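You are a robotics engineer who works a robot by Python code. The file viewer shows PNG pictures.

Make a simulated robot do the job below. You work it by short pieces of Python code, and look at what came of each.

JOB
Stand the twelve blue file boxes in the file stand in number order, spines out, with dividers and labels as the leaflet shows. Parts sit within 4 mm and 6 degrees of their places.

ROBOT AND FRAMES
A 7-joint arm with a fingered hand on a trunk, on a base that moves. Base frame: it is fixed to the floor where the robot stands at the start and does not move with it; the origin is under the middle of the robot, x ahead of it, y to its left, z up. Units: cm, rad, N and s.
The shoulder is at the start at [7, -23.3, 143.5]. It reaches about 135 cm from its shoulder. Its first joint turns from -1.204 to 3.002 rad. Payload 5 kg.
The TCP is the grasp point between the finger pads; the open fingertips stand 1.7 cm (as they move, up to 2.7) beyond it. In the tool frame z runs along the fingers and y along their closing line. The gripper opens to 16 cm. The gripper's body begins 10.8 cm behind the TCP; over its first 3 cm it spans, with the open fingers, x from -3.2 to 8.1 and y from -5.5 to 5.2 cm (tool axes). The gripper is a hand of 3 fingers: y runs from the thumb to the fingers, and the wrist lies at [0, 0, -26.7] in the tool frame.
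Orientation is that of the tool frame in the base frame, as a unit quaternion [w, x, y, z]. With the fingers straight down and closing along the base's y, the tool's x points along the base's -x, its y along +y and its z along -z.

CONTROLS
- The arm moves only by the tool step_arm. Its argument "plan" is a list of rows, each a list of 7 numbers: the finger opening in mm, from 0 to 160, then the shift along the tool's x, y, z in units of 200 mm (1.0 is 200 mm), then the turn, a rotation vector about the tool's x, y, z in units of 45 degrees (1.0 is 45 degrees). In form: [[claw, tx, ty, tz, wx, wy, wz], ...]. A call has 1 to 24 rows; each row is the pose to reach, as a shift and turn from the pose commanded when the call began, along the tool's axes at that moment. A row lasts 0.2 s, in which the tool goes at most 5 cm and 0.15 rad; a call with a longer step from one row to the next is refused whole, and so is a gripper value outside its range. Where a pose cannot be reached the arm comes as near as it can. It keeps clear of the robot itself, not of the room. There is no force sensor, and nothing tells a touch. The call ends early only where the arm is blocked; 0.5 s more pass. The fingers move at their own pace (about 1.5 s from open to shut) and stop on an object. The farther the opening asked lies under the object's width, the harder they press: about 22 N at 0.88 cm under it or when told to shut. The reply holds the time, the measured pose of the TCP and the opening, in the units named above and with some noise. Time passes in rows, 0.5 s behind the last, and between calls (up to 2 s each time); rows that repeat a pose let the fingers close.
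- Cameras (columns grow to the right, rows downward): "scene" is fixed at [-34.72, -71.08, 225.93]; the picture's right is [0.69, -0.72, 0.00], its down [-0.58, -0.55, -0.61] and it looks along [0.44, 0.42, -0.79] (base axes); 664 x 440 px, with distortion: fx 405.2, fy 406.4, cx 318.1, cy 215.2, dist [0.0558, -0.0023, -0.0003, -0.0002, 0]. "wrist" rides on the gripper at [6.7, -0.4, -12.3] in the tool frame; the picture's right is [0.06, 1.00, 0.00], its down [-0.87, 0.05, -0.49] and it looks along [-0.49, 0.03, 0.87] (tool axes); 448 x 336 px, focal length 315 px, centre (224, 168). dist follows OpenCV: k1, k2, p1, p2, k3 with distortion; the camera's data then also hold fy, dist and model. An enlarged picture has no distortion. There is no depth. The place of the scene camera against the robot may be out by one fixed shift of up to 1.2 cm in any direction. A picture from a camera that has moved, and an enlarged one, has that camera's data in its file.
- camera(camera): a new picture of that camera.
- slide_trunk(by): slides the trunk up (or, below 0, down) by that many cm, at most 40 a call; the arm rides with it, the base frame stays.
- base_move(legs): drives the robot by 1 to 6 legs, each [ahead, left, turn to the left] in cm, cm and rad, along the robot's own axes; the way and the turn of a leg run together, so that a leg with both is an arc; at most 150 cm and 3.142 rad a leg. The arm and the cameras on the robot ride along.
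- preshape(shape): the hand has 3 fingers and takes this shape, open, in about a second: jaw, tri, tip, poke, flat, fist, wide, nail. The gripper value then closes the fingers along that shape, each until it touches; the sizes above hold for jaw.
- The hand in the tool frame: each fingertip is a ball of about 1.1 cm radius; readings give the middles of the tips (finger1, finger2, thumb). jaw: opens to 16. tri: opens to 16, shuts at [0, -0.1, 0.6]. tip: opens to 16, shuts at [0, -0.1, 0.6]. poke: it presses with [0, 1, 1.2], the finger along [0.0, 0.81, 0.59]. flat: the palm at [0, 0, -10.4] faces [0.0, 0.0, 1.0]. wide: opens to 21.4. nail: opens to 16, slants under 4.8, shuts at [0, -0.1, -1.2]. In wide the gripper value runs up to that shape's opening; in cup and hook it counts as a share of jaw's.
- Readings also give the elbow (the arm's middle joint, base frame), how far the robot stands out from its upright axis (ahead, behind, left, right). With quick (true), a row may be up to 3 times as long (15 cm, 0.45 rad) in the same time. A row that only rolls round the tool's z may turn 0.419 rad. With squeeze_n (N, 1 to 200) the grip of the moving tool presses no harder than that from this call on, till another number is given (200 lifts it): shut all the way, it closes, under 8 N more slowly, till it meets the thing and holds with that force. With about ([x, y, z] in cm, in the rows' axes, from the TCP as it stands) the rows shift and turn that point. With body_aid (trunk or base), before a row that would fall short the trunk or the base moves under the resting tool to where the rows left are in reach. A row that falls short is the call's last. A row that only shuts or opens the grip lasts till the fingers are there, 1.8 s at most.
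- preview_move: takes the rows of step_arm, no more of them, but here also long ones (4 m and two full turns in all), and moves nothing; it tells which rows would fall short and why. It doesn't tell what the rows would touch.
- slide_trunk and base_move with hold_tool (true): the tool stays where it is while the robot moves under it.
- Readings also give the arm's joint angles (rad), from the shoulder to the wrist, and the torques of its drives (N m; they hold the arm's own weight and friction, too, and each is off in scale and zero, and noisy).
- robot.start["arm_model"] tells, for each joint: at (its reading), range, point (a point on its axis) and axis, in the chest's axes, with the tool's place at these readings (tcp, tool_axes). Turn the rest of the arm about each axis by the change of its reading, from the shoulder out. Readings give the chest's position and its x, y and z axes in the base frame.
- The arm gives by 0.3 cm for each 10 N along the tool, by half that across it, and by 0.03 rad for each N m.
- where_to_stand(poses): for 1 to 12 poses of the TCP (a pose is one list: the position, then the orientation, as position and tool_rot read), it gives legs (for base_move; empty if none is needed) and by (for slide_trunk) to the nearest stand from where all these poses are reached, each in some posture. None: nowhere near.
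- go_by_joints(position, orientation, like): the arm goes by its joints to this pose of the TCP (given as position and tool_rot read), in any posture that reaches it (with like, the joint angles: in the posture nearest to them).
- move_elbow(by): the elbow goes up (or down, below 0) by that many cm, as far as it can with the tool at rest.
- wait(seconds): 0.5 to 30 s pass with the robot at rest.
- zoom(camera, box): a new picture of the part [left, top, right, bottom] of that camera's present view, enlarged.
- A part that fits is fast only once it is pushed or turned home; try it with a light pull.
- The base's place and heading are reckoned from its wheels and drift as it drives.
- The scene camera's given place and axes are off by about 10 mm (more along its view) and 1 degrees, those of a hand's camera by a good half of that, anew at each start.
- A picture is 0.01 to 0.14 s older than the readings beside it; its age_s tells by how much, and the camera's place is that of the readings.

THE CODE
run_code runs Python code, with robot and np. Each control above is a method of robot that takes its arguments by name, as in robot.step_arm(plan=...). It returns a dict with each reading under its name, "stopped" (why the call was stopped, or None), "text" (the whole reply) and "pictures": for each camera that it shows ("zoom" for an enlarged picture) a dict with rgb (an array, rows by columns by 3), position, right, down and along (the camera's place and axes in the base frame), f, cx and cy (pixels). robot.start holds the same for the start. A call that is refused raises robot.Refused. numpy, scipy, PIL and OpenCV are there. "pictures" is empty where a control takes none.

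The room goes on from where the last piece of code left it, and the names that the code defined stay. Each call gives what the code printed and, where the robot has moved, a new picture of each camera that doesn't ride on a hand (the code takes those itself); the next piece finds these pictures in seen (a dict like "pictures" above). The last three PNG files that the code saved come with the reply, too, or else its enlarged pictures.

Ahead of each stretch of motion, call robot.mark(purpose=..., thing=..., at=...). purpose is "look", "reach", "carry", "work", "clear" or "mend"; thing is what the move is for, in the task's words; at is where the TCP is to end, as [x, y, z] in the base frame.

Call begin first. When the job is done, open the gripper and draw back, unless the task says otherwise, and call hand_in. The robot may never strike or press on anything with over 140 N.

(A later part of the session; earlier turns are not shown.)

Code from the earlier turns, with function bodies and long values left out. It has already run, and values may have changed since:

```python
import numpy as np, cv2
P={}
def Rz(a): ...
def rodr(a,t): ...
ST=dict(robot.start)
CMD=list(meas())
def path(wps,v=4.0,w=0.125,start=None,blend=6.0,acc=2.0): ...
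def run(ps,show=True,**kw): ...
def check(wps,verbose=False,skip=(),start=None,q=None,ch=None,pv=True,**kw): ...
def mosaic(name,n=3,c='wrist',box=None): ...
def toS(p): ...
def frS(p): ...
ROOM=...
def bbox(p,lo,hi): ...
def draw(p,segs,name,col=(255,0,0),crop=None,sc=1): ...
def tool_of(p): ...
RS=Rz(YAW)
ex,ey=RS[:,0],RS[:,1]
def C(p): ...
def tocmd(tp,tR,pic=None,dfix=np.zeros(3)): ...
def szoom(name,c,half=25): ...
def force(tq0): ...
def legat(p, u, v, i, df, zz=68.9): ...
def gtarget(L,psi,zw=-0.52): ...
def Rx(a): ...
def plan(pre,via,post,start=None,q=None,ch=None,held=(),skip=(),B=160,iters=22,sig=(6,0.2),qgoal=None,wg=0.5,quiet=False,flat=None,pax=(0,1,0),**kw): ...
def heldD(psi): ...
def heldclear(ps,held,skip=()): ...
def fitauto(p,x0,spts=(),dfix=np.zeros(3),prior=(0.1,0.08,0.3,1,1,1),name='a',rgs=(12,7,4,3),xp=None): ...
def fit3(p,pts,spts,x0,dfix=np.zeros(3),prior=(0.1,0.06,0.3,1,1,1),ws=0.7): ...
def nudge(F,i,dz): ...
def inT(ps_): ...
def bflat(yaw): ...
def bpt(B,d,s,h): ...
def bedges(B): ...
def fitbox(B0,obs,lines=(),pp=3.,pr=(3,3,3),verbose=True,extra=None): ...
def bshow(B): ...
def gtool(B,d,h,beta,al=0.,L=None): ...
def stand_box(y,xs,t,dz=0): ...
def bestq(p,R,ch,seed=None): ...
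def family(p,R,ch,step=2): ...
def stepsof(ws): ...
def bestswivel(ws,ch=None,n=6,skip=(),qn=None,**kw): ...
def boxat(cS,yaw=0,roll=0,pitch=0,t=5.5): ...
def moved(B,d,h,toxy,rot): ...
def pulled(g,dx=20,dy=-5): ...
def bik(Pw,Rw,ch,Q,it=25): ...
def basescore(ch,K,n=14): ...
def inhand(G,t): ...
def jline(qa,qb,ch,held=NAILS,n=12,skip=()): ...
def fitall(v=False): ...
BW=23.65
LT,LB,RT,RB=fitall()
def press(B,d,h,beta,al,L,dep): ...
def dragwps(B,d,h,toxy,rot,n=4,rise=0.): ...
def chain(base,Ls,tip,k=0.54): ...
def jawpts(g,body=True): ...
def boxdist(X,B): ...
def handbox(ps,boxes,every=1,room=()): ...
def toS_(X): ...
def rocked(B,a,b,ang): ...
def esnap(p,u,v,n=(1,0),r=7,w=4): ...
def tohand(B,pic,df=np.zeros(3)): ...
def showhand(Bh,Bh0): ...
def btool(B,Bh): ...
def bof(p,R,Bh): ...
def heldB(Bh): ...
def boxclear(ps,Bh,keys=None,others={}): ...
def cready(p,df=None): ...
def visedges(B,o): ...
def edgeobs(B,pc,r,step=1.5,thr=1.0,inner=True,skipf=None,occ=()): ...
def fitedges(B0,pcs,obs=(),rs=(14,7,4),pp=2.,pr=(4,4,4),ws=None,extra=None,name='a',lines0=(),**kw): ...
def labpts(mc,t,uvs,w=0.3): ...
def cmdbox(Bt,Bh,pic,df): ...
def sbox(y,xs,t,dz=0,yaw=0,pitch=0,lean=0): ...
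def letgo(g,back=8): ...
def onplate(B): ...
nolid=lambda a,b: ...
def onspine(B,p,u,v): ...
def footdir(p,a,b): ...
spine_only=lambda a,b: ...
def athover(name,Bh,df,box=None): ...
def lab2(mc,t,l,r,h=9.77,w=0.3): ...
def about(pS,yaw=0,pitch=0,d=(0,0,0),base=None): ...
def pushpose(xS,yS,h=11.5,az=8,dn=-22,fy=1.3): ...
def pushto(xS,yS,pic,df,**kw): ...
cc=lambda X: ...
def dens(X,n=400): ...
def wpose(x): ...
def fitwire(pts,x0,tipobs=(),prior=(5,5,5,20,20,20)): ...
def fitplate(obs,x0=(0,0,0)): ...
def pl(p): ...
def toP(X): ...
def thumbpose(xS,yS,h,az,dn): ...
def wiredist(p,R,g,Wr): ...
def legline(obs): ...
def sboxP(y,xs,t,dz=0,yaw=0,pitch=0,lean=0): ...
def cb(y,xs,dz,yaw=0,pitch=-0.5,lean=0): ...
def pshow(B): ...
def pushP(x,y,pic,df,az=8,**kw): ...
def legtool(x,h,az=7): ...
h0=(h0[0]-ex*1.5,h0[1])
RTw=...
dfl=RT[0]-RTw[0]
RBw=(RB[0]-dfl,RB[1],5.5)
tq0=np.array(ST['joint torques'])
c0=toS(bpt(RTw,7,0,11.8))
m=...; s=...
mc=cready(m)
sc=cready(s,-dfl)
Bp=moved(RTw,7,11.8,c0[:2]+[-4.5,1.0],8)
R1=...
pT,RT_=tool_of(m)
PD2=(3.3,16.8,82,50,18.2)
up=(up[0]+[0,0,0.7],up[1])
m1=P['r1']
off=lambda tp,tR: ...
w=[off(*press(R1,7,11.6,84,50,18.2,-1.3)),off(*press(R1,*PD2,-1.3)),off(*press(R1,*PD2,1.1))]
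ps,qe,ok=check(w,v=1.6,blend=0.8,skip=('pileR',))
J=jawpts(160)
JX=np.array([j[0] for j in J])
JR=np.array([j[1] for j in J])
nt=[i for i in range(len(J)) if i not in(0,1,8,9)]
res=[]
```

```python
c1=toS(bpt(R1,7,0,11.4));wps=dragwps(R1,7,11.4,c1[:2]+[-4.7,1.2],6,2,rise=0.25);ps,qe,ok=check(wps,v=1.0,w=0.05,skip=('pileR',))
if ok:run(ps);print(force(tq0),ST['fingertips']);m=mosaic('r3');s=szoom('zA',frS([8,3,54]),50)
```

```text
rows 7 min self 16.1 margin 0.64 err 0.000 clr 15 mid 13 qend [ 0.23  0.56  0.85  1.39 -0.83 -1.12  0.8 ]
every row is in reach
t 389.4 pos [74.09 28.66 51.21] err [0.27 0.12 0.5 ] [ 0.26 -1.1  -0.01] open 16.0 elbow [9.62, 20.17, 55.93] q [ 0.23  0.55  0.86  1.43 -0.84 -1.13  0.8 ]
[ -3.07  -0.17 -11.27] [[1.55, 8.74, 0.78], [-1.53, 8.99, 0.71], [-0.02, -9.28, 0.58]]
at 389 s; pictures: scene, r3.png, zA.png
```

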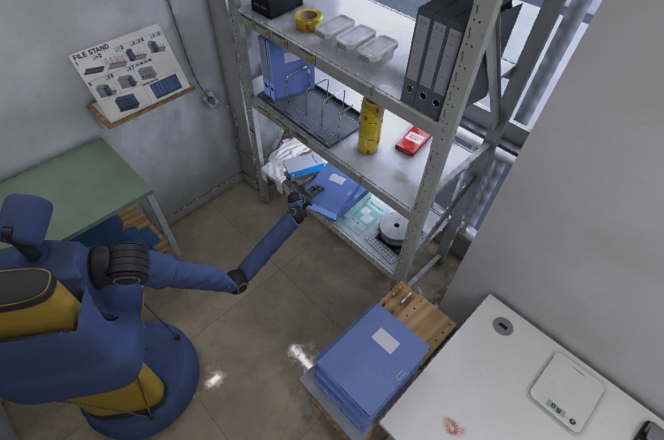

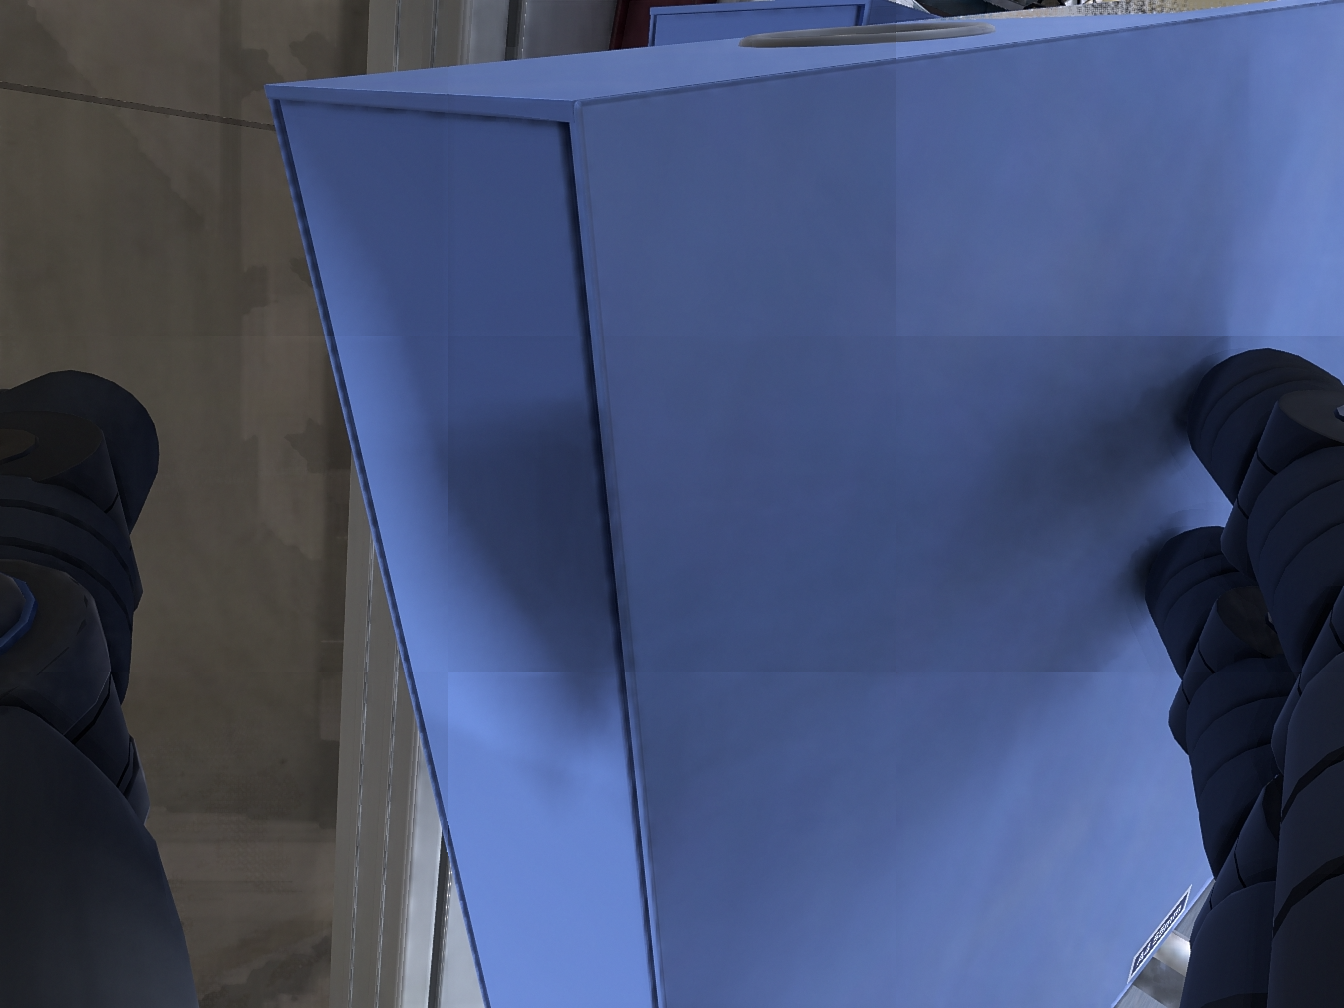

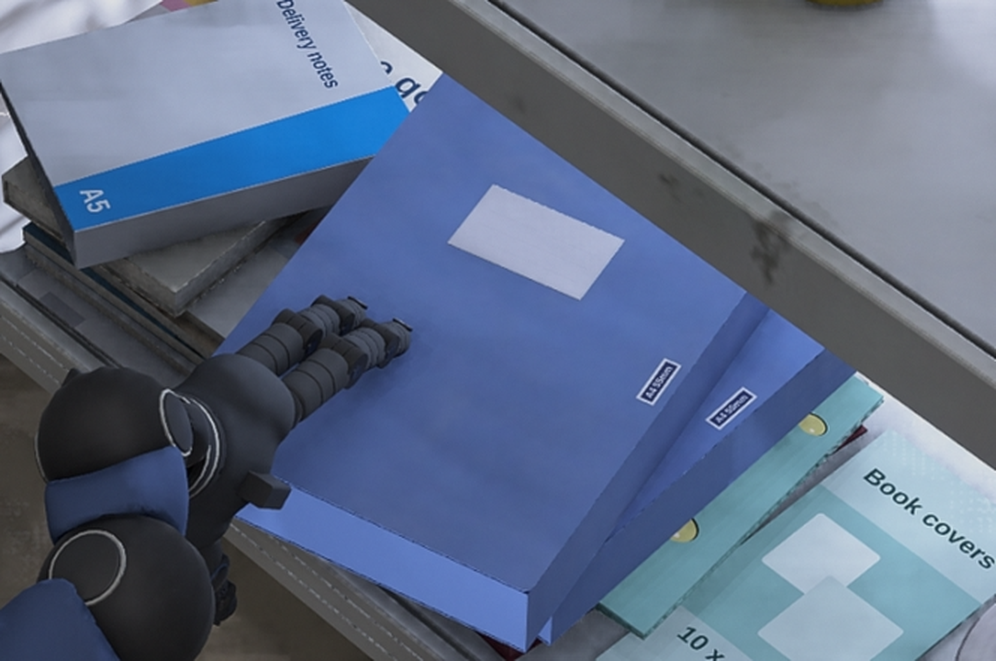

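```python
mc=cready(m);sc=cready(s,-dfl)
Bp=moved(R1,7,11.4,c1[:2]+[-4.7,1.2],8)
R2=fitbox(Bp,[(mc,(0,-1,0),579,101),(mc,(0,1,0),264,86),(sc,(BW,-1,0),528,593,0.6),(sc,(BW,1,0),526,652,0.6)],[(mc,(0,-1,0),(0,-1,32),1330,1),(mc,(0,-1,0),(BW,-1,0),658,1000,0.5),(mc,(0,1,0),(BW,1,0),484,1000),(sc,(0,-1,0),(0,-1,32),443,74),(sc,(BW,-1,0),(BW,-1,32),745,293)],pr=(4,4,8))
RB2=fitbox(RBw,[(mc,(0,1,0),651,7,0.7),(mc,(0,-1,0),868,-1,0.4),(sc,(BW,1,0),551,644,0.6)],[(sc,(BW,1,0),(BW,1,32),853,376),(sc,(BW,-1,0),(BW,-1,32),822,351),(sc,(BW,-1,0),(BW,-1,32),620,540)],pr=(3,3,8))
draw(s,bedges((R2[0]+dfl,R2[1],5.5))+bedges((RB2[0]+dfl,RB2[1],5.5)),'a')
for G in[(2.4,8.3,38),(2.4,9.5,40),(2.4,10.5,41)]:
    g3=gtool(R2,*G);handbox([g3+(80,)],{'RT':R2,'RB':RB2},1,('low','pileL'))
```

```text
res [-0.8  0.8  0.8 -1.  -0.8 -1.1 -0.8  0.5  0.3  2.6 -1.2 -1.1  1. ] sd [0.02 0.01 0.04] [0.1  0.14 0.06]
  flat: spine corner (cover) [-11.41  10.17  55.37] open corner [ -5.27 -12.67  55.54] centre [ 7.17  2.9  53.01] yaw 15.1 rise d/h 0.4 1.1
res [ 0.2 -1.2 -0.3  1.8  2.4  2.7  0.4 -1.1  3.3] sd [0.11 0.04 0.12] [0.25 0.52 0.28]
  flat: spine corner (cover) [-1.8  13.03 49.95] open corner [ -0.24 -10.56  49.32] centre [15.01  2.36 47.31] yaw 3.7 rise d/h -1.5 1.5
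0 [-3.2 10.3 52.8] g 80 RT 1.3(8) RB 0.0(16) low 7.5(18) pileL 3.7(18) zmin 44.4
0 [-2.  10.6 52.8] g 80 RT 1.3(0) RB -1.2(16) low 7.3(18) pileL 2.8(18) zmin 44.4
0 [-1.  10.9 52.8] g 80 RT 1.3(0) RB -2.1(16) low 7.2(19) pileL 2.1(18) zmin 44.4
at 389 s; pictures: a.png
```

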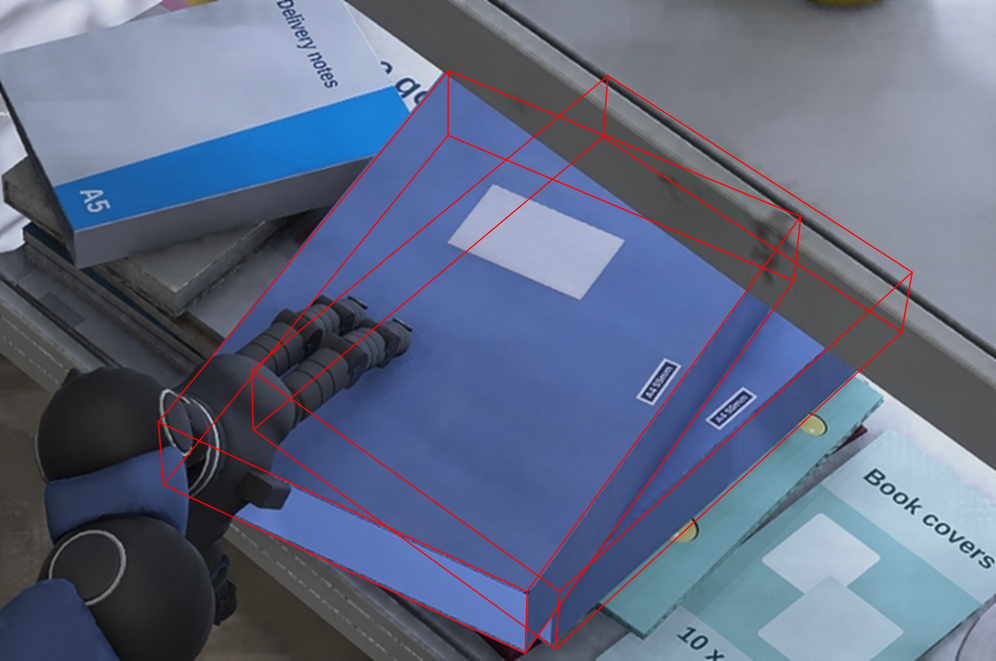

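```python
G3=(2.4,8.0,37)
R2u=rocked(R2,[0,-3,45],[30,-3,45],5.5);bshow(R2u)
Rm=(0.5*(R2[0]+R2u[0]),rodr(ex,np.radians(2.7))@R2[1],5.5)
gp,gR=gtool(Rm,*G3);pre=off(gp-gR[:,2]*7.5,gR)
w=[(CMD[0]+[0,0,1.6],CMD[1],160),(CMD[0]+[0,0,3.0]-ex*1.0+ey*0.5,CMD[1],160),off(*press(Rm,0,5.5,58,25,17,-3))+(150,),pre+(100,)]
ps,qe,ok=check(w,v=1.8,w=0.1,blend=1.0,skip=('pileR',));handbox(ps,{'RT':R2,'RTu':R2u,'RB':RB2},1,('low','pileL'))
check([(gp,gR)],start=pre,q=qe,skip=('pileR',));
```

```text
flat: spine corner (cover) [-11.41   9.12  56.58] open corner [ -5.27 -13.63  54.57] centre [ 7.17  2.11 53.54] yaw 14.9 rise d/h -4.9 2.5
rows 17 min self 15.7 margin 0.00 err 0.000 clr 17 mid 14 qend [ 1.11  0.9  -2.11  1.02  1.4  -1.94  1.13]
every row is in reach
0 [-5.8  5.3 51.1] g 160 RT -0.3(8) RTu -1.1(8) RB 5.6(8) low 11.3(16) pileL 10.3(0) zmin 43.7
1 [-6.   5.4 52.3] g 160 RT 0.9(8) RTu 0.1(8) RB 6.7(8) low 12.2(16) pileL 11.2(0) zmin 44.9
2 [-6.7  5.8 53.4] g 160 RT 2.1(8) RTu 1.3(0) RB 8.0(8) low 13.4(16) pileL 12.0(0) zmin 46.0
3 [-7.3  6.7 53.6] g 159 RT 2.6(8) RTu 1.7(0) RB 8.4(8) low 13.4(16) pileL 12.1(0) zmin 45.8
4 [-7.8  7.5 53.4] g 157 RT 2.9(8) RTu 1.8(0) RB 8.7(8) low 13.2(16) pileL 12.1(0) zmin 45.4
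5 [-8.3  8.4 53.3] g 156 RT 3.0(18) RTu 2.0(0) RB 8.9(8) low 12.9(16) pileL 12.1(0) zmin 44.9
6 [-8.7  9.3 53.1] g 154 RT 3.2(18) RTu 2.1(0) RB 9.2(0) low 12.6(16) pileL 12.1(0) zmin 44.5
7 [-9.2 10.2 53. ] g 153 RT 3.4(8) RTu 2.2(0) RB 9.4(0) low 12.3(16) pileL 11.8(16) zmin 44.2
8 [-9.7 11.1 52.8] g 151 RT 3.5(8) RTu 2.3(0) RB 9.8(0) low 12.1(16) pileL 11.4(16) zmin 43.8
9 [-10.1  11.9  52.7] g 150 RT 3.7(8) RTu 2.5(8) RB 10.1(0) low 11.7(16) pileL 11.0(16) zmin 43.6
10 [-10.1  12.3  52.8] g 142 RT 3.6(8) RTu 2.4(8) RB 9.5(16) low 11.3(16) pileL 10.2(16) zmin 43.8
11 [-10.   12.7  52.9] g 133 RT 3.6(8) RTu 2.3(8) RB 8.7(16) low 10.8(16) pileL 9.5(16) zmin 44.2
12 [-9.9 13.  53. ] g 125 RT 3.5(8) RTu 2.3(8) RB 8.0(16) low 10.6(16) pileL 8.7(16) zmin 44.6
13 [-9.8 13.4 53.1] g 116 RT 3.4(8) RTu 2.3(8) RB 7.3(16) low 10.4(16) pileL 8.1(16) zmin 44.7
14 [-9.7 13.7 53.3] g 108 RT 3.2(8) RTu 2.5(8) RB 6.7(16) low 10.4(16) pileL 7.5(16) zmin 44.9
15 [-9.6 13.9 53.3] g 102 RT 3.1(16) RTu 2.7(8) RB 6.4(16) low 10.5(16) pileL 7.1(16) zmin 44.9
16 [-9.6 14.  53.4] g 100 RT 3.0(16) RTu 2.7(8) RB 6.2(16) low 10.5(16) pileL 7.0(16) zmin 44.9
rows 4 min self 20.1 margin 0.02 err 0.000 clr 13 pileL 14 qend [ 0.79  0.91 -1.44  0.88  1.29 -1.53  1.  ]
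at 389 s; pictures: scene
```

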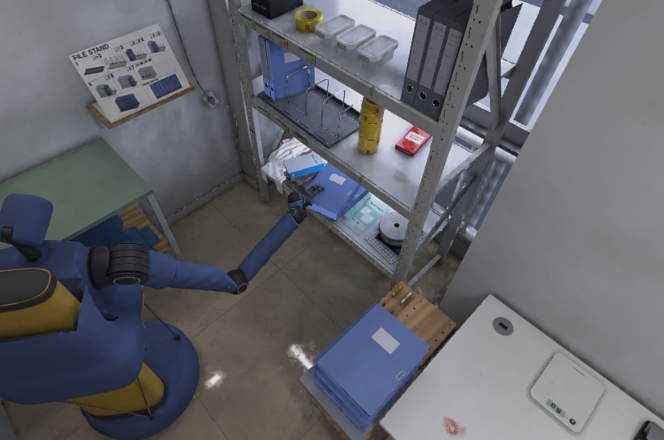

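```python
bestswivel([pre,(gp,gR)],n=4,skip=('pileR',))
for b,al in[(80,10),(70,10),(85,0),(65,0)]:
    w=[(CMD[0]+[0,0,1.6],CMD[1],160),(CMD[0]+[0,0,3.0]-ex*1.0+ey*0.5,CMD[1],160),off(*press(Rm,1,3.5,b,al,14,-2.8))+(125,),pre+(100,),(gp,gR,85)]
    ps,qe,ok=check(w,v=1.8,w=0.1,blend=1.0,skip=('pileR',),pv=False)
```

```text
cost 0.1 [ 0.56  0.1   0.62  1.14  1.    0.15 -0.15] m 0.49 self 8.6 clr 15.7 err 0.0 end [ 0.61  0.2   0.66  1.    0.95  0.15 -0.11]
cost 0.1 [ 0.49  0.25  0.32  1.08  1.22 -0.08  0.02] m 0.29 self 10.5 clr 18.6 err 0.0 end [ 0.54  0.33  0.36  0.94  1.14 -0.08  0.09]
cost 0.1 [ 0.66 -0.01  0.91  1.19  0.75  0.32 -0.35] m 0.44 self 7.4 clr 9.3 err 0.0 end [ 0.7   0.1   0.95  1.06  0.71  0.32 -0.33]
cost 0.2 [ 0.78 -0.1   1.2   1.23  0.46  0.43 -0.58] m 0.37 self 7.2 clr 3.7 err 0.0 end [ 0.8   0.03  1.22  1.1   0.44  0.42 -0.56]
rows 23 min self 10.4 margin 0.20 err 0.000 clr 13 pileL 14 qend [ 0.53  0.37  0.27  0.92  1.19 -0.15  0.14]
rows 22 min self 12.7 margin 0.06 err 0.000 clr 13 pileL 14 qend [ 0.51  0.48 -0.01  0.87  1.3  -0.39  0.28]
rows 26 min self 8.4 margin 0.35 err 0.000 clr 13 pileL 14 qend [0.57 0.27 0.5  0.97 1.06 0.03 0.  ]
rows 23 min self 12.5 margin 0.07 err 0.000 clr 13 pileL 14 qend [ 0.51  0.47  0.02  0.88  1.29 -0.37  0.27]
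at 389 s; pictures: none, as the robot has not moved
```

```python
w=[(CMD[0]+[0,0,1.6],CMD[1],160),(CMD[0]+[0,0,3.0]-ex*1.0+ey*0.5,CMD[1],160),off(*press(Rm,1,3.5,80,9,14,-2.8))+(125,),pre+(100,)]
ps,qe,ok=check(w,v=2.0,w=0.12,blend=1.0,skip=('pileR',))
J=lambda p,R,g:(p+np.array([j[0] for j in jawpts(g)])@R.T,np.array([j[1] for j in jawpts(g)]))
def minclear(ps,boxes,room=()):
    out={}
    for i,(p,R,g) in enumerate(ps):
        X,r=J(p,R,g)
        for k,B in boxes.items():d=boxdist(X,B)-r;out[k]=min(out.get(k,(99,)),(round(float(d.min()),1),i,int(d.argmin())))
        for k in room:d=bbox(toS_(X),*ROOM[k])-r;out[k]=min(out.get(k,(99,)),(round(float(d.min()),1),i,int(d.argmin())))
    print(out);return min(v[0] for v in out.values())
c=minclear(ps[3:],{'RT':R2,'RTu':R2u,'RB':RB2},('low','pileL'))
robot.mark(purpose='reach',thing='file box A-03',at=list(map(float,gp)))
if ok and c>0.7:run(ps);m=mosaic('r4');s=szoom('zA',frS([8,3,54]),50)
```

```text
rows 17 min self 10.3 margin 0.19 err 0.000 clr 17 mid 14 qend [ 0.47  0.29  0.24  1.06  1.27 -0.15  0.07]
every row is in reach
{'RT': (2.6, 8, 16), 'RTu': (2.0, 0, 0), 'RB': (6.2, 13, 16), 'low': (10.0, 6, 16), 'pileL': (7.0, 12, 16)}
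t 393.9 pos [70.96 37.4  53.26] err [ 0.13 -0.18 -0.11] [0.27 0.43 0.11] open 9.76 elbow [6.53, 41.64, 54.26] q [ 0.46  0.27  0.28  1.11  1.25 -0.13  0.02]
at 394 s; pictures: scene, r4.png, zA.png
```

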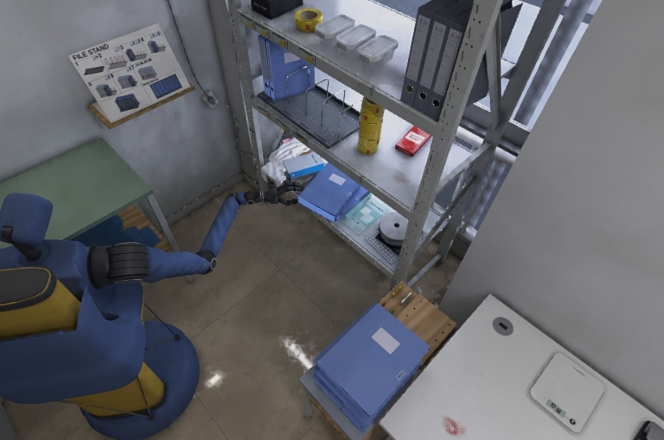

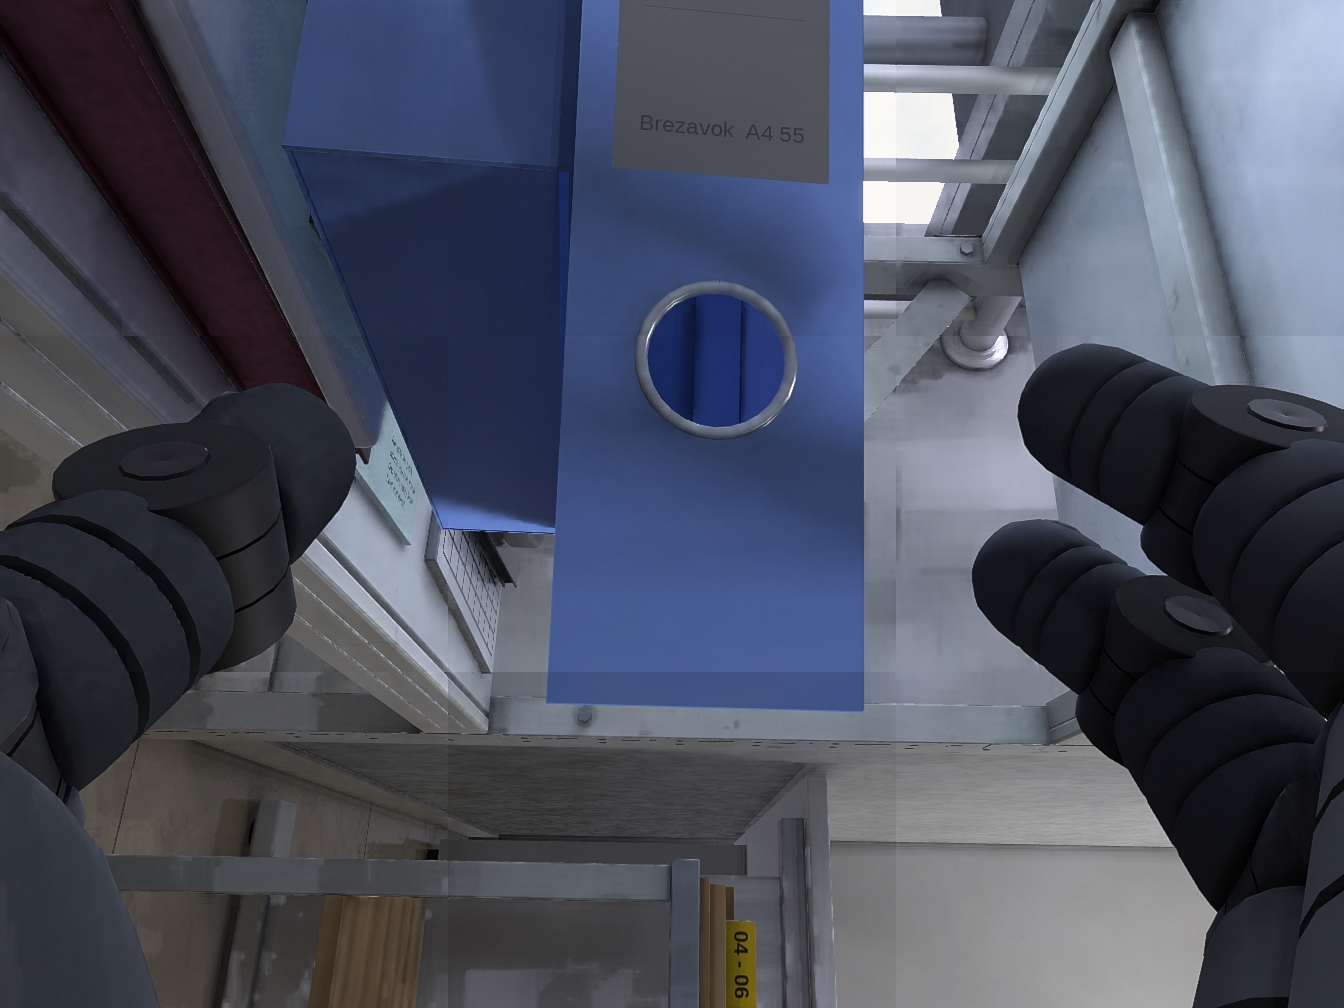

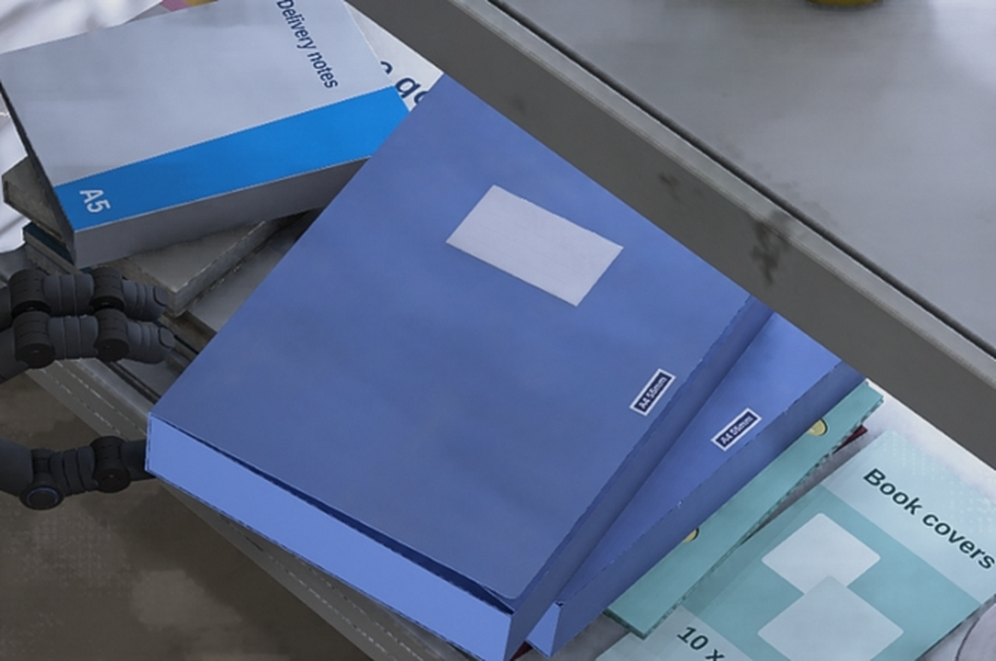

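```python
mc=cready(m);sc=cready(s,-dfl)
R3=fitbox(R2u,[(mc,(0,-1,0),863,711),(mc,(0,1,0),547,702),(mc,(0,0,6.22),716,360,0.5),(sc,(0,-1,0),149,413,0.3),(sc,(BW,-1,0),512,613,0.3)]+lab2(mc,5.5,(611,167),(829,184),w=0.6),[(mc,(0,-1,0),(0,-1,32),864,3),(mc,(0,1,0),(0,1,32),583,3),(sc,(0,-1,0),(0,-1,32),443,74,0.3)],pr=(4,4,8))
RB3=fitbox(RB2,[(mc,(0,1,0),283,146),(mc,(BW,1,0),442,528),(sc,(BW,1,0),550,655,0.4),(sc,(BW,-1,0),557,603,0.3)],[(mc,(0,1,0),(0,-1,0),560,170),(mc,(0,1,0),(0,1,32),308,2),(sc,(BW,1,0),(BW,1,32),866,380,0.4)],pr=(5,5,8))
for G in[(2.4,7.8,37),(2.4,8.3,38),(2.4,8.8,38)]:
    g3=gtool(R3,*G);handbox([g3+(75,),g3+(52,)],{'RT':R3,'RB':RB3},1,('low','pileL'))
    Bh=inhand(G,5.5);handbox([btool(sboxP(42.78,0.35,5.5),Bh)+(52,)],{'b2':sboxP(47.5,3.85,3.5)},1,('mid','plate'))
```

```text
res [ 0.2 -0.1 -0.4  0.2  0.2 -0.8  0.7 -0.   0.8  0.2 -0.   0.4  0.1  0.2 -0.5  0.4 -0.7] sd [0.02 0.05 0.01] [0.57 0.17 0.29]
  flat: spine corner (cover) [-11.86  10.15  56.47] open corner [ -6.17 -12.71  54.43] centre [ 6.49  2.81 52.9 ] yaw 13.9 rise d/h -4.9 0.7
res [-0.5  0.4  0.2 -0.3 -0.9  1.8  0.5  0.4  0.7 -0.8  0.6] sd [0.06 0.07 0.04] [0.12 0.32 0.14]
  flat: spine corner (cover) [-2.14 12.51 51.15] open corner [ -0.7  -10.99  48.93] centre [14.53  2.   47.26] yaw 3.5 rise d/h -5.4 -0.2
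0 [-4.2 10.3 53.7] g 75 RT 1.0(0) RB 0.7(16) low 9.0(18) pileL 4.2(17) zmin 45.8
1 [-4.2 10.3 53.7] g 52 RT -0.1(16) RB 0.7(16) low 9.8(18) pileL 4.2(18) zmin 46.2
0 [ 3.4 42.8 99.4] g 52 b2 0.0(16) mid 0.6(32) plate 1.1(13) zmin 78.2
0 [-3.7 10.4 53.7] g 75 RT 1.0(0) RB 0.2(16) low 8.8(18) pileL 3.8(18) zmin 45.8
1 [-3.7 10.4 53.7] g 52 RT -0.1(0) RB 0.2(16) low 9.6(18) pileL 3.8(18) zmin 46.2
0 [ 3.4 42.8 99.9] g 52 b2 0.0(16) mid 0.4(32) plate 1.4(13) zmin 78.3
0 [-3.2 10.5 53.7] g 75 RT 1.0(0) RB -0.3(16) low 8.7(18) pileL 3.3(18) zmin 45.8
1 [-3.2 10.5 53.7] g 52 RT -0.1(8) RB -0.3(16) low 9.5(18) pileL 3.4(18) zmin 46.2
0 [  3.4  42.8 100.4] g 52 b2 0.0(16) mid 0.4(32) plate 1.8(13) zmin 78.8
at 394 s; pictures: none, as the robot has not moved
```

```python
G3=(2.4,8.1,35);gp,gR=gtool(R3,*G3);g_=tocmd(gp,gR,m)
psA,qg,ok=check([tocmd(gp-gR[:,2]*3.5,gR,m)+(84,),g_+(74,)],v=1.8,skip=('pileR',));minclear(psA,{'RT':R3,'RB':RB3},('low','pileL'))
Bh=inhand(G3,5.5);ROOM['pileR']=([-2.2,-12,0],[32,14,53])
def lifted(B,up,back,yaw,lev=0.):
    c=bpt(B,2.4,0,8);Rr=Rz(np.radians(yaw));R=Rr@B[1]
    if lev:R=rodr(R[:,2],np.radians(lev))@R
    return (c+RS@[-back,0,up]-R@[2.4,0,8],R,B[2])
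L1=lifted(R3,1.5,0.8,0,lev=5);L2=lifted(R3,4.5,8,8,lev=5);L3=lifted(R3,6,23,30,lev=5);bshow(L1);bshow(L3)
pre=[btool(L,Bh) for L in(L1,L2,L3)]
hov=btool(sboxP(41.7,-22.5,5.5,2.8,pitch=-2),Bh)
via=[btool(boxat([-24,22,74],-25,70),Bh),btool(boxat([-20,38,98],-8,28),Bh)]
wps,qe,c=plan(pre,via,[hov],start=g_,q=qg,held=heldB(Bh),cl=4,sig=(4,0.15))
ps,qe,ok2=check(wps,True,start=g_,q=qg,v=3.5,w=0.1);print(boxclear(ps,Bh,others={'RB':RB3}))
```

```text
rows 6 min self 10.0 margin 0.22 err 0.000 clr 13 pileL 14 qend [ 0.58  0.33  0.34  0.92  1.21 -0.13  0.09]
every row is in reach
{'RT': (0.9, 4, 16), 'RB': (0.6, 5, 16), 'low': (9.1, 5, 18), 'pileL': (3.8, 5, 18)}
  flat: spine corner (cover) [-12.59   9.9   58.15] open corner [ -6.94 -12.7   54.06] centre [ 5.68  2.91 53.59] yaw 13.9 rise d/h -9.9 0.7
  flat: spine corner (cover) [-33.64   5.78  62.65] open corner [-17.45 -10.96  58.56] centre [-14.32   8.87  58.09] yaw 43.9 rise d/h -9.9 0.7
cost 2.3 margin 0.26 self 7.8 clr 1.6 err 0.1 qend [0.57 0.2  0.17 1.69 0.61 0.03 1.17]
  via [-36.  23.  75.] az 5 dn -12 y_z 0.85
  via [-32.  36. 102.] az 4 dn -40 y_z 0.27
0 [76. 34. 54.] [ 0.57  0.32  0.34  0.96  1.21 -0.16  0.07] e 0.00 self 11.5 elb [12. 43. 58.] clr 13 pileR 14
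3 [69. 34. 57.] [ 0.36  0.28  0.35  1.41  1.17 -0.36 -0.09] e 0.00 self 9.8 elb [ 4. 37. 52.] clr 21 pileR 14
6 [59. 35. 59.] [ 0.08  0.24  0.33  1.81  1.04 -0.52 -0.12] e 0.00 self 8.9 elb [-7. 28. 47.] clr 21 green 12
9 [52. 38. 63.] [-0.09  0.22  0.3   2.04  0.9  -0.55  0.03] e 0.00 self 8.5 elb [-14.  21.  46.] clr 20 green 12
12 [48. 45. 70.] [-0.12  0.21  0.24  2.15  0.82 -0.44  0.21] e 0.00 self 8.2 elb [-15.  21.  46.] clr 18 green 12
15 [46. 50. 78.] [-0.07  0.22  0.18  2.19  0.76 -0.33  0.38] e 0.00 self 8.3 elb [-13.  23.  46.] clr 15 green 12
18 [48. 55. 87.] [ 0.06  0.25  0.16  2.16  0.71 -0.25  0.55] e 0.00 self 8.8 elb [-8. 27. 47.] clr 12 green 12
21 [50. 59. 96.] [ 0.22  0.26  0.14  2.08  0.67 -0.16  0.72] e 0.00 self 9.1 elb [-2. 33. 49.] clr 10 green 12
24 [ 54.  63. 102.] [ 0.4   0.24  0.13  1.93  0.64 -0.05  0.92] e 0.00 self 8.9 elb [ 3. 41. 52.] clr 10 green 11
27 [ 62.  66. 103.] [0.55 0.21 0.17 1.71 0.62 0.03 1.15] e 0.00 self 9.0 elb [ 7. 48. 56.] clr 10 green 9
28 [ 63.  67. 103.] [0.57 0.21 0.17 1.69 0.62 0.03 1.17] e 0.00 self 9.1 elb [ 7. 48. 56.] clr 10 green 8
rows 29 min self 8.1 margin 0.26 err 0.000 clr 10 green 12 qend [0.57 0.21 0.17 1.69 0.62 0.03 1.17]
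[(-3.7, 'pileR', 0), (0.1, 'RB', 0), (2.1, 'mid', 13), (2.4, 'b1', 28), (3.6, 'plate', 27)]
at 394 s; pictures: scene
```

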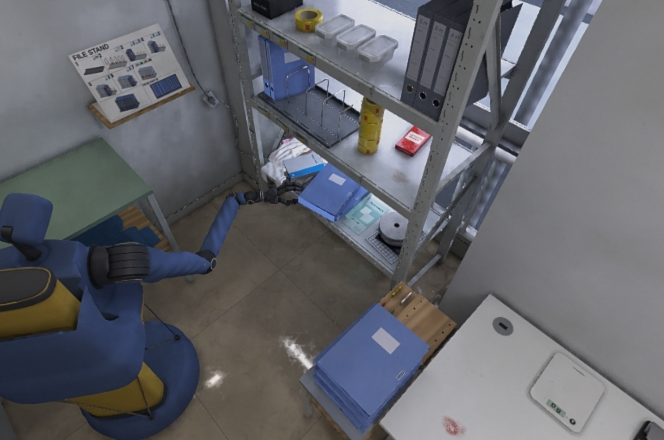

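```python
L1=lifted(R3,1.5,0.8,0,lev=-5);L2=lifted(R3,4,8,6,lev=-7);L3=lifted(R3,6,21,22,lev=-9);bshow(L1);bshow(L3)
pre=[btool(L,Bh) for L in(L1,L2)]
via=[btool(L3,Bh),btool(boxat([-22,24,76],-25,65),Bh),btool(boxat([-20,38,98],-8,28),Bh)]
wps,qe,c=plan(pre,via,[hov],start=g_,q=qg,held=heldB(Bh),cl=4,sig=(4,0.15),sc=12,qgoal=np.array([0.6,0.55,-0.4,1.6,1.0,-0.4,1.5]),wg=1.0,iters=30,skip=('pileR',))
ps,qe,ok2=check(wps,True,start=g_,q=qg,v=3.5,w=0.1);print(boxclear(ps[2:],Bh,others={'RB':RB3}))
```

```text
  flat: spine corner (cover) [-12.71  10.4   57.77] open corner [ -7.03 -12.56  57.79] centre [ 5.69  2.77 55.22] yaw 13.9 rise d/h 0.1 0.7
  flat: spine corner (cover) [-32.56   7.38  62.1 ] open corner [-18.74 -11.74  63.77] centre [-12.55   7.07  60.38] yaw 35.9 rise d/h 4.0 0.7
cost 2.9 margin 0.23 self 10.3 clr 1.6 err 0.2 qend [ 0.57  0.49 -0.18  1.65  0.98 -0.12  1.37]
  via [-26.   8.  64.] az -1 dn -22 y_z 0.92
  via [-33.   8.  70.] az 16 dn -17 y_z 0.95
  via [-31.  18. 102.] az 32 dn -25 y_z 0.85
0 [76. 34. 54.] [ 0.57  0.33  0.33  0.93  1.22 -0.12  0.07] e 0.00 self 11.6 elb [12. 43. 58.] clr 13 pileR 14
3 [69. 34. 57.] [ 0.34  0.32  0.26  1.28  1.21 -0.18 -0.06] e 0.00 self 10.5 elb [ 5. 36. 52.] clr 20 pileR 14
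6 [62. 34. 60.] [ 0.07  0.35  0.22  1.59  1.1  -0.18 -0.02] e 0.00 self 11.2 elb [-3. 24. 49.] clr 24 green 11
9 [56. 33. 63.] [-0.19  0.43  0.21  1.78  0.97 -0.11  0.11] e 0.00 self 12.8 elb [-8. 11. 50.] clr 28 green 12
12 [50. 33. 67.] [-0.44  0.52  0.25  1.99  0.84 -0.13  0.28] e 0.00 self 14.6 elb [-12.  -0.  55.] clr 25 stool 5
15 [47. 35. 75.] [-0.57  0.61  0.35  2.16  0.71 -0.22  0.49] e 0.00 self 16.4 elb [-12.  -7.  61.] clr 19 stool 5
18 [48. 38. 85.] [-0.57  0.72  0.45  2.24  0.61 -0.32  0.69] e 0.00 self 18.3 elb [-7. -8. 64.] clr 17 stool 5
21 [49. 41. 94.] [-0.54  0.83  0.55  2.27  0.51 -0.41  0.93] e 0.00 self 20.2 elb [-1. -9. 68.] clr 18 stool 5
24 [ 51.  45. 101.] [-0.38  0.91  0.48  2.23  0.52 -0.44  1.1 ] e 0.00 self 21.3 elb [ 6. -5. 69.] clr 22 stool 5
27 [ 54.  51. 102.] [-0.02  0.84  0.17  2.11  0.68 -0.38  1.11] e 0.00 self 20.0 elb [11.  6. 64.] clr 29 green 12
30 [ 58.  58. 102.] [ 0.28  0.66 -0.01  1.94  0.78 -0.27  1.15] e 0.00 self 16.9 elb [13. 21. 59.] clr 21 green 12
33 [ 62.  65. 103.] [ 0.5   0.47 -0.07  1.74  0.86 -0.12  1.27] e 0.00 self 13.5 elb [14. 36. 58.] clr 16 green 10
35 [ 63.  67. 103.] [ 0.56  0.41 -0.08  1.66  0.88 -0.07  1.32] e 0.00 self 12.7 elb [14. 40. 59.] clr 15 green 9
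rows 36 min self 10.5 margin 0.24 err 0.000 clr 13 pileR 14 qend [ 0.56  0.41 -0.08  1.66  0.88 -0.07  1.32]
[(0.7, 'pileR', 0), (2.4, 'b1', 33), (2.4, 'mid', 11), (2.9, 'RB', 0), (3.6, 'plate', 30)]
at 394 s; pictures: none, as the robot has not moved
```

```python
if ok:
    run(psA,show=False);p,R=CMD;run([(p,R,0.)]*2,squeeze_n=200);print(ST['fingertips'])
pre=[tocmd(*btool(L,Bh),None) for L in(L1,L2)]
d0=CMD[0]-gp;dR=CMD[1]@gR.T;offb=lambda B:(btool(B,Bh)[0]+d0,dR@btool(B,Bh)[1])
L3=lifted(R3,7,22,26,lev=-12)
via=[offb(L3),offb(boxat([-22,24,76],-25,65)),offb(boxat([-20,38,98],-8,28))]
hov=btool(sboxP(41.7,-22.8,5.5,2.8,pitch=-2),Bh)
wps,qe,c=plan([offb(L1),offb(L2)],via,[hov],held=heldB(Bh),cl=4.5,sig=(3,0.12),sc=10.5,iters=30,skip=('pileR',))
ps,qe,ok2=check(wps,v=3.5,w=0.1,blend=4);print(boxclear(ps[2:],Bh,others={'RB':RB3}))
robot.mark(purpose='carry',thing='file box A-03',at=list(map(float,btool(sboxP(42.78,0.35,5.5),Bh)[0])))
m=mosaic('r5')
```

```text
t 397.6 pos [76.15 33.82 53.85] err [0.1  0.11 0.06] [-0.16  0.22  0.13] open 5.0 elbow [11.76, 42.37, 57.72] q [ 0.56  0.33  0.32  0.95  1.23 -0.15  0.07]
[[1.53, 3.51, 0.54], [-1.51, 3.57, 0.6], [-0.03, -3.52, 0.35]]
cost 2.3 margin 0.22 self 10.2 clr 1.9 err 0.1 qend [ 0.56  0.28  0.08  1.68  0.72 -0.    1.22]
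  via [-22.  16.  62.] az -14 dn -13 y_z 0.97
  via [-34.  23.  66.] az 3 dn -20 y_z 0.89
  via [-34.  35. 101.] az 5 dn -46 y_z 0.33
rows 29 min self 10.2 margin 0.22 err 0.000 clr 10 green 12 qend [0.56 0.28 0.08 1.68 0.71 0.   1.22]
every row is in reach
[(1.0, 'pileR', 0), (2.7, 'b1', 26), (3.1, 'mid', 9), (3.2, 'RB', 0), (3.6, 'plate', 26)]
at 398 s; pictures: scene, r5.png
```

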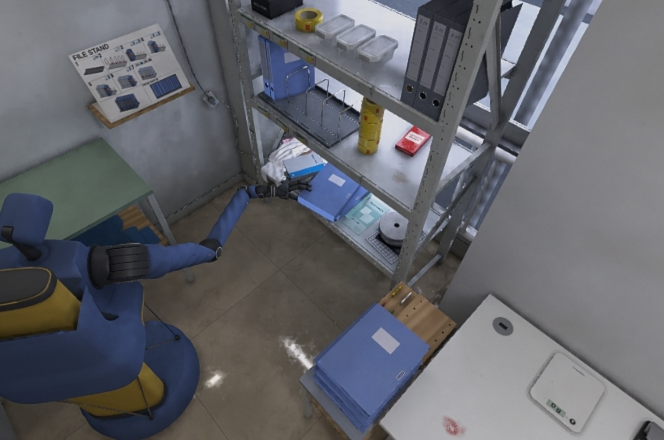

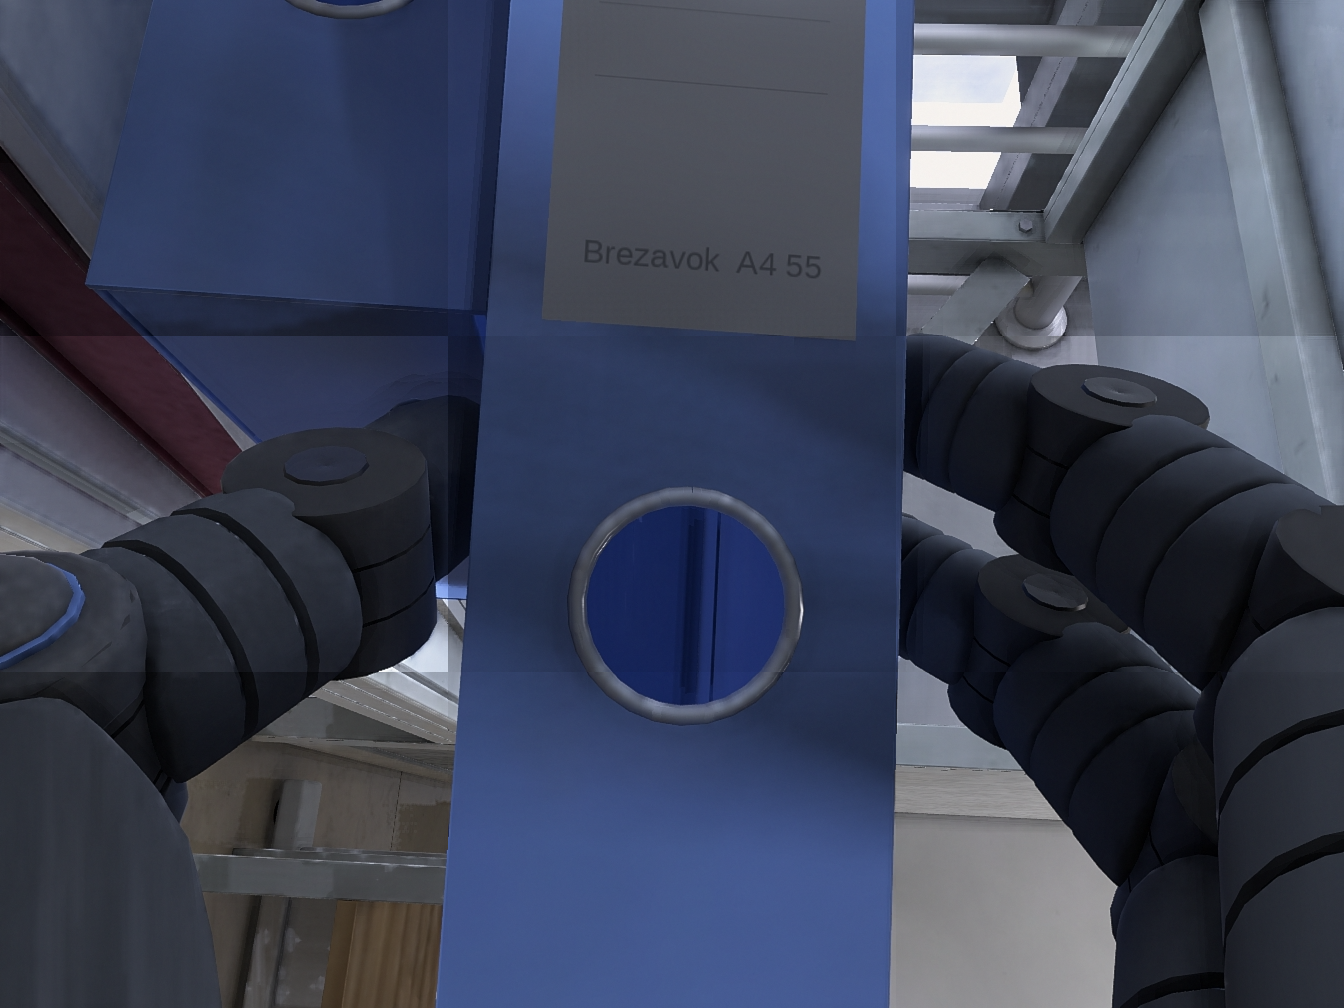

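```python
ps1=path([offb(L1),offb(lifted(R3,3.5,5,4,lev=-7))],v=2.0,w=0.07,blend=1.5);run(ps1);print(ST['fingertips']);m=mosaic('r6');s=szoom('zA',frS([4,3,56]),50)
pT,RT_=tool_of(m);Bp=bof(pT,RT_,Bh);mc=cready(m);sc=cready(s,-dfl);draw(s,bedges((Bp[0]+dfl,Bp[1],5.5)),'a')
```

```text
t 399.3 pos [71.08 34.02 57.13] err [ 0.04 -0.1  -0.11] [ 0.39  0.39 -0.15] open 4.99 elbow [7.13, 37.85, 53.4] q [ 0.41  0.32  0.26  1.21  1.25 -0.17 -0.07]
[[1.53, 3.51, 0.54], [-1.51, 3.57, 0.6], [-0.03, -3.52, 0.35]]
at 399 s; pictures: scene, r6.png, zA.png, a.png
```

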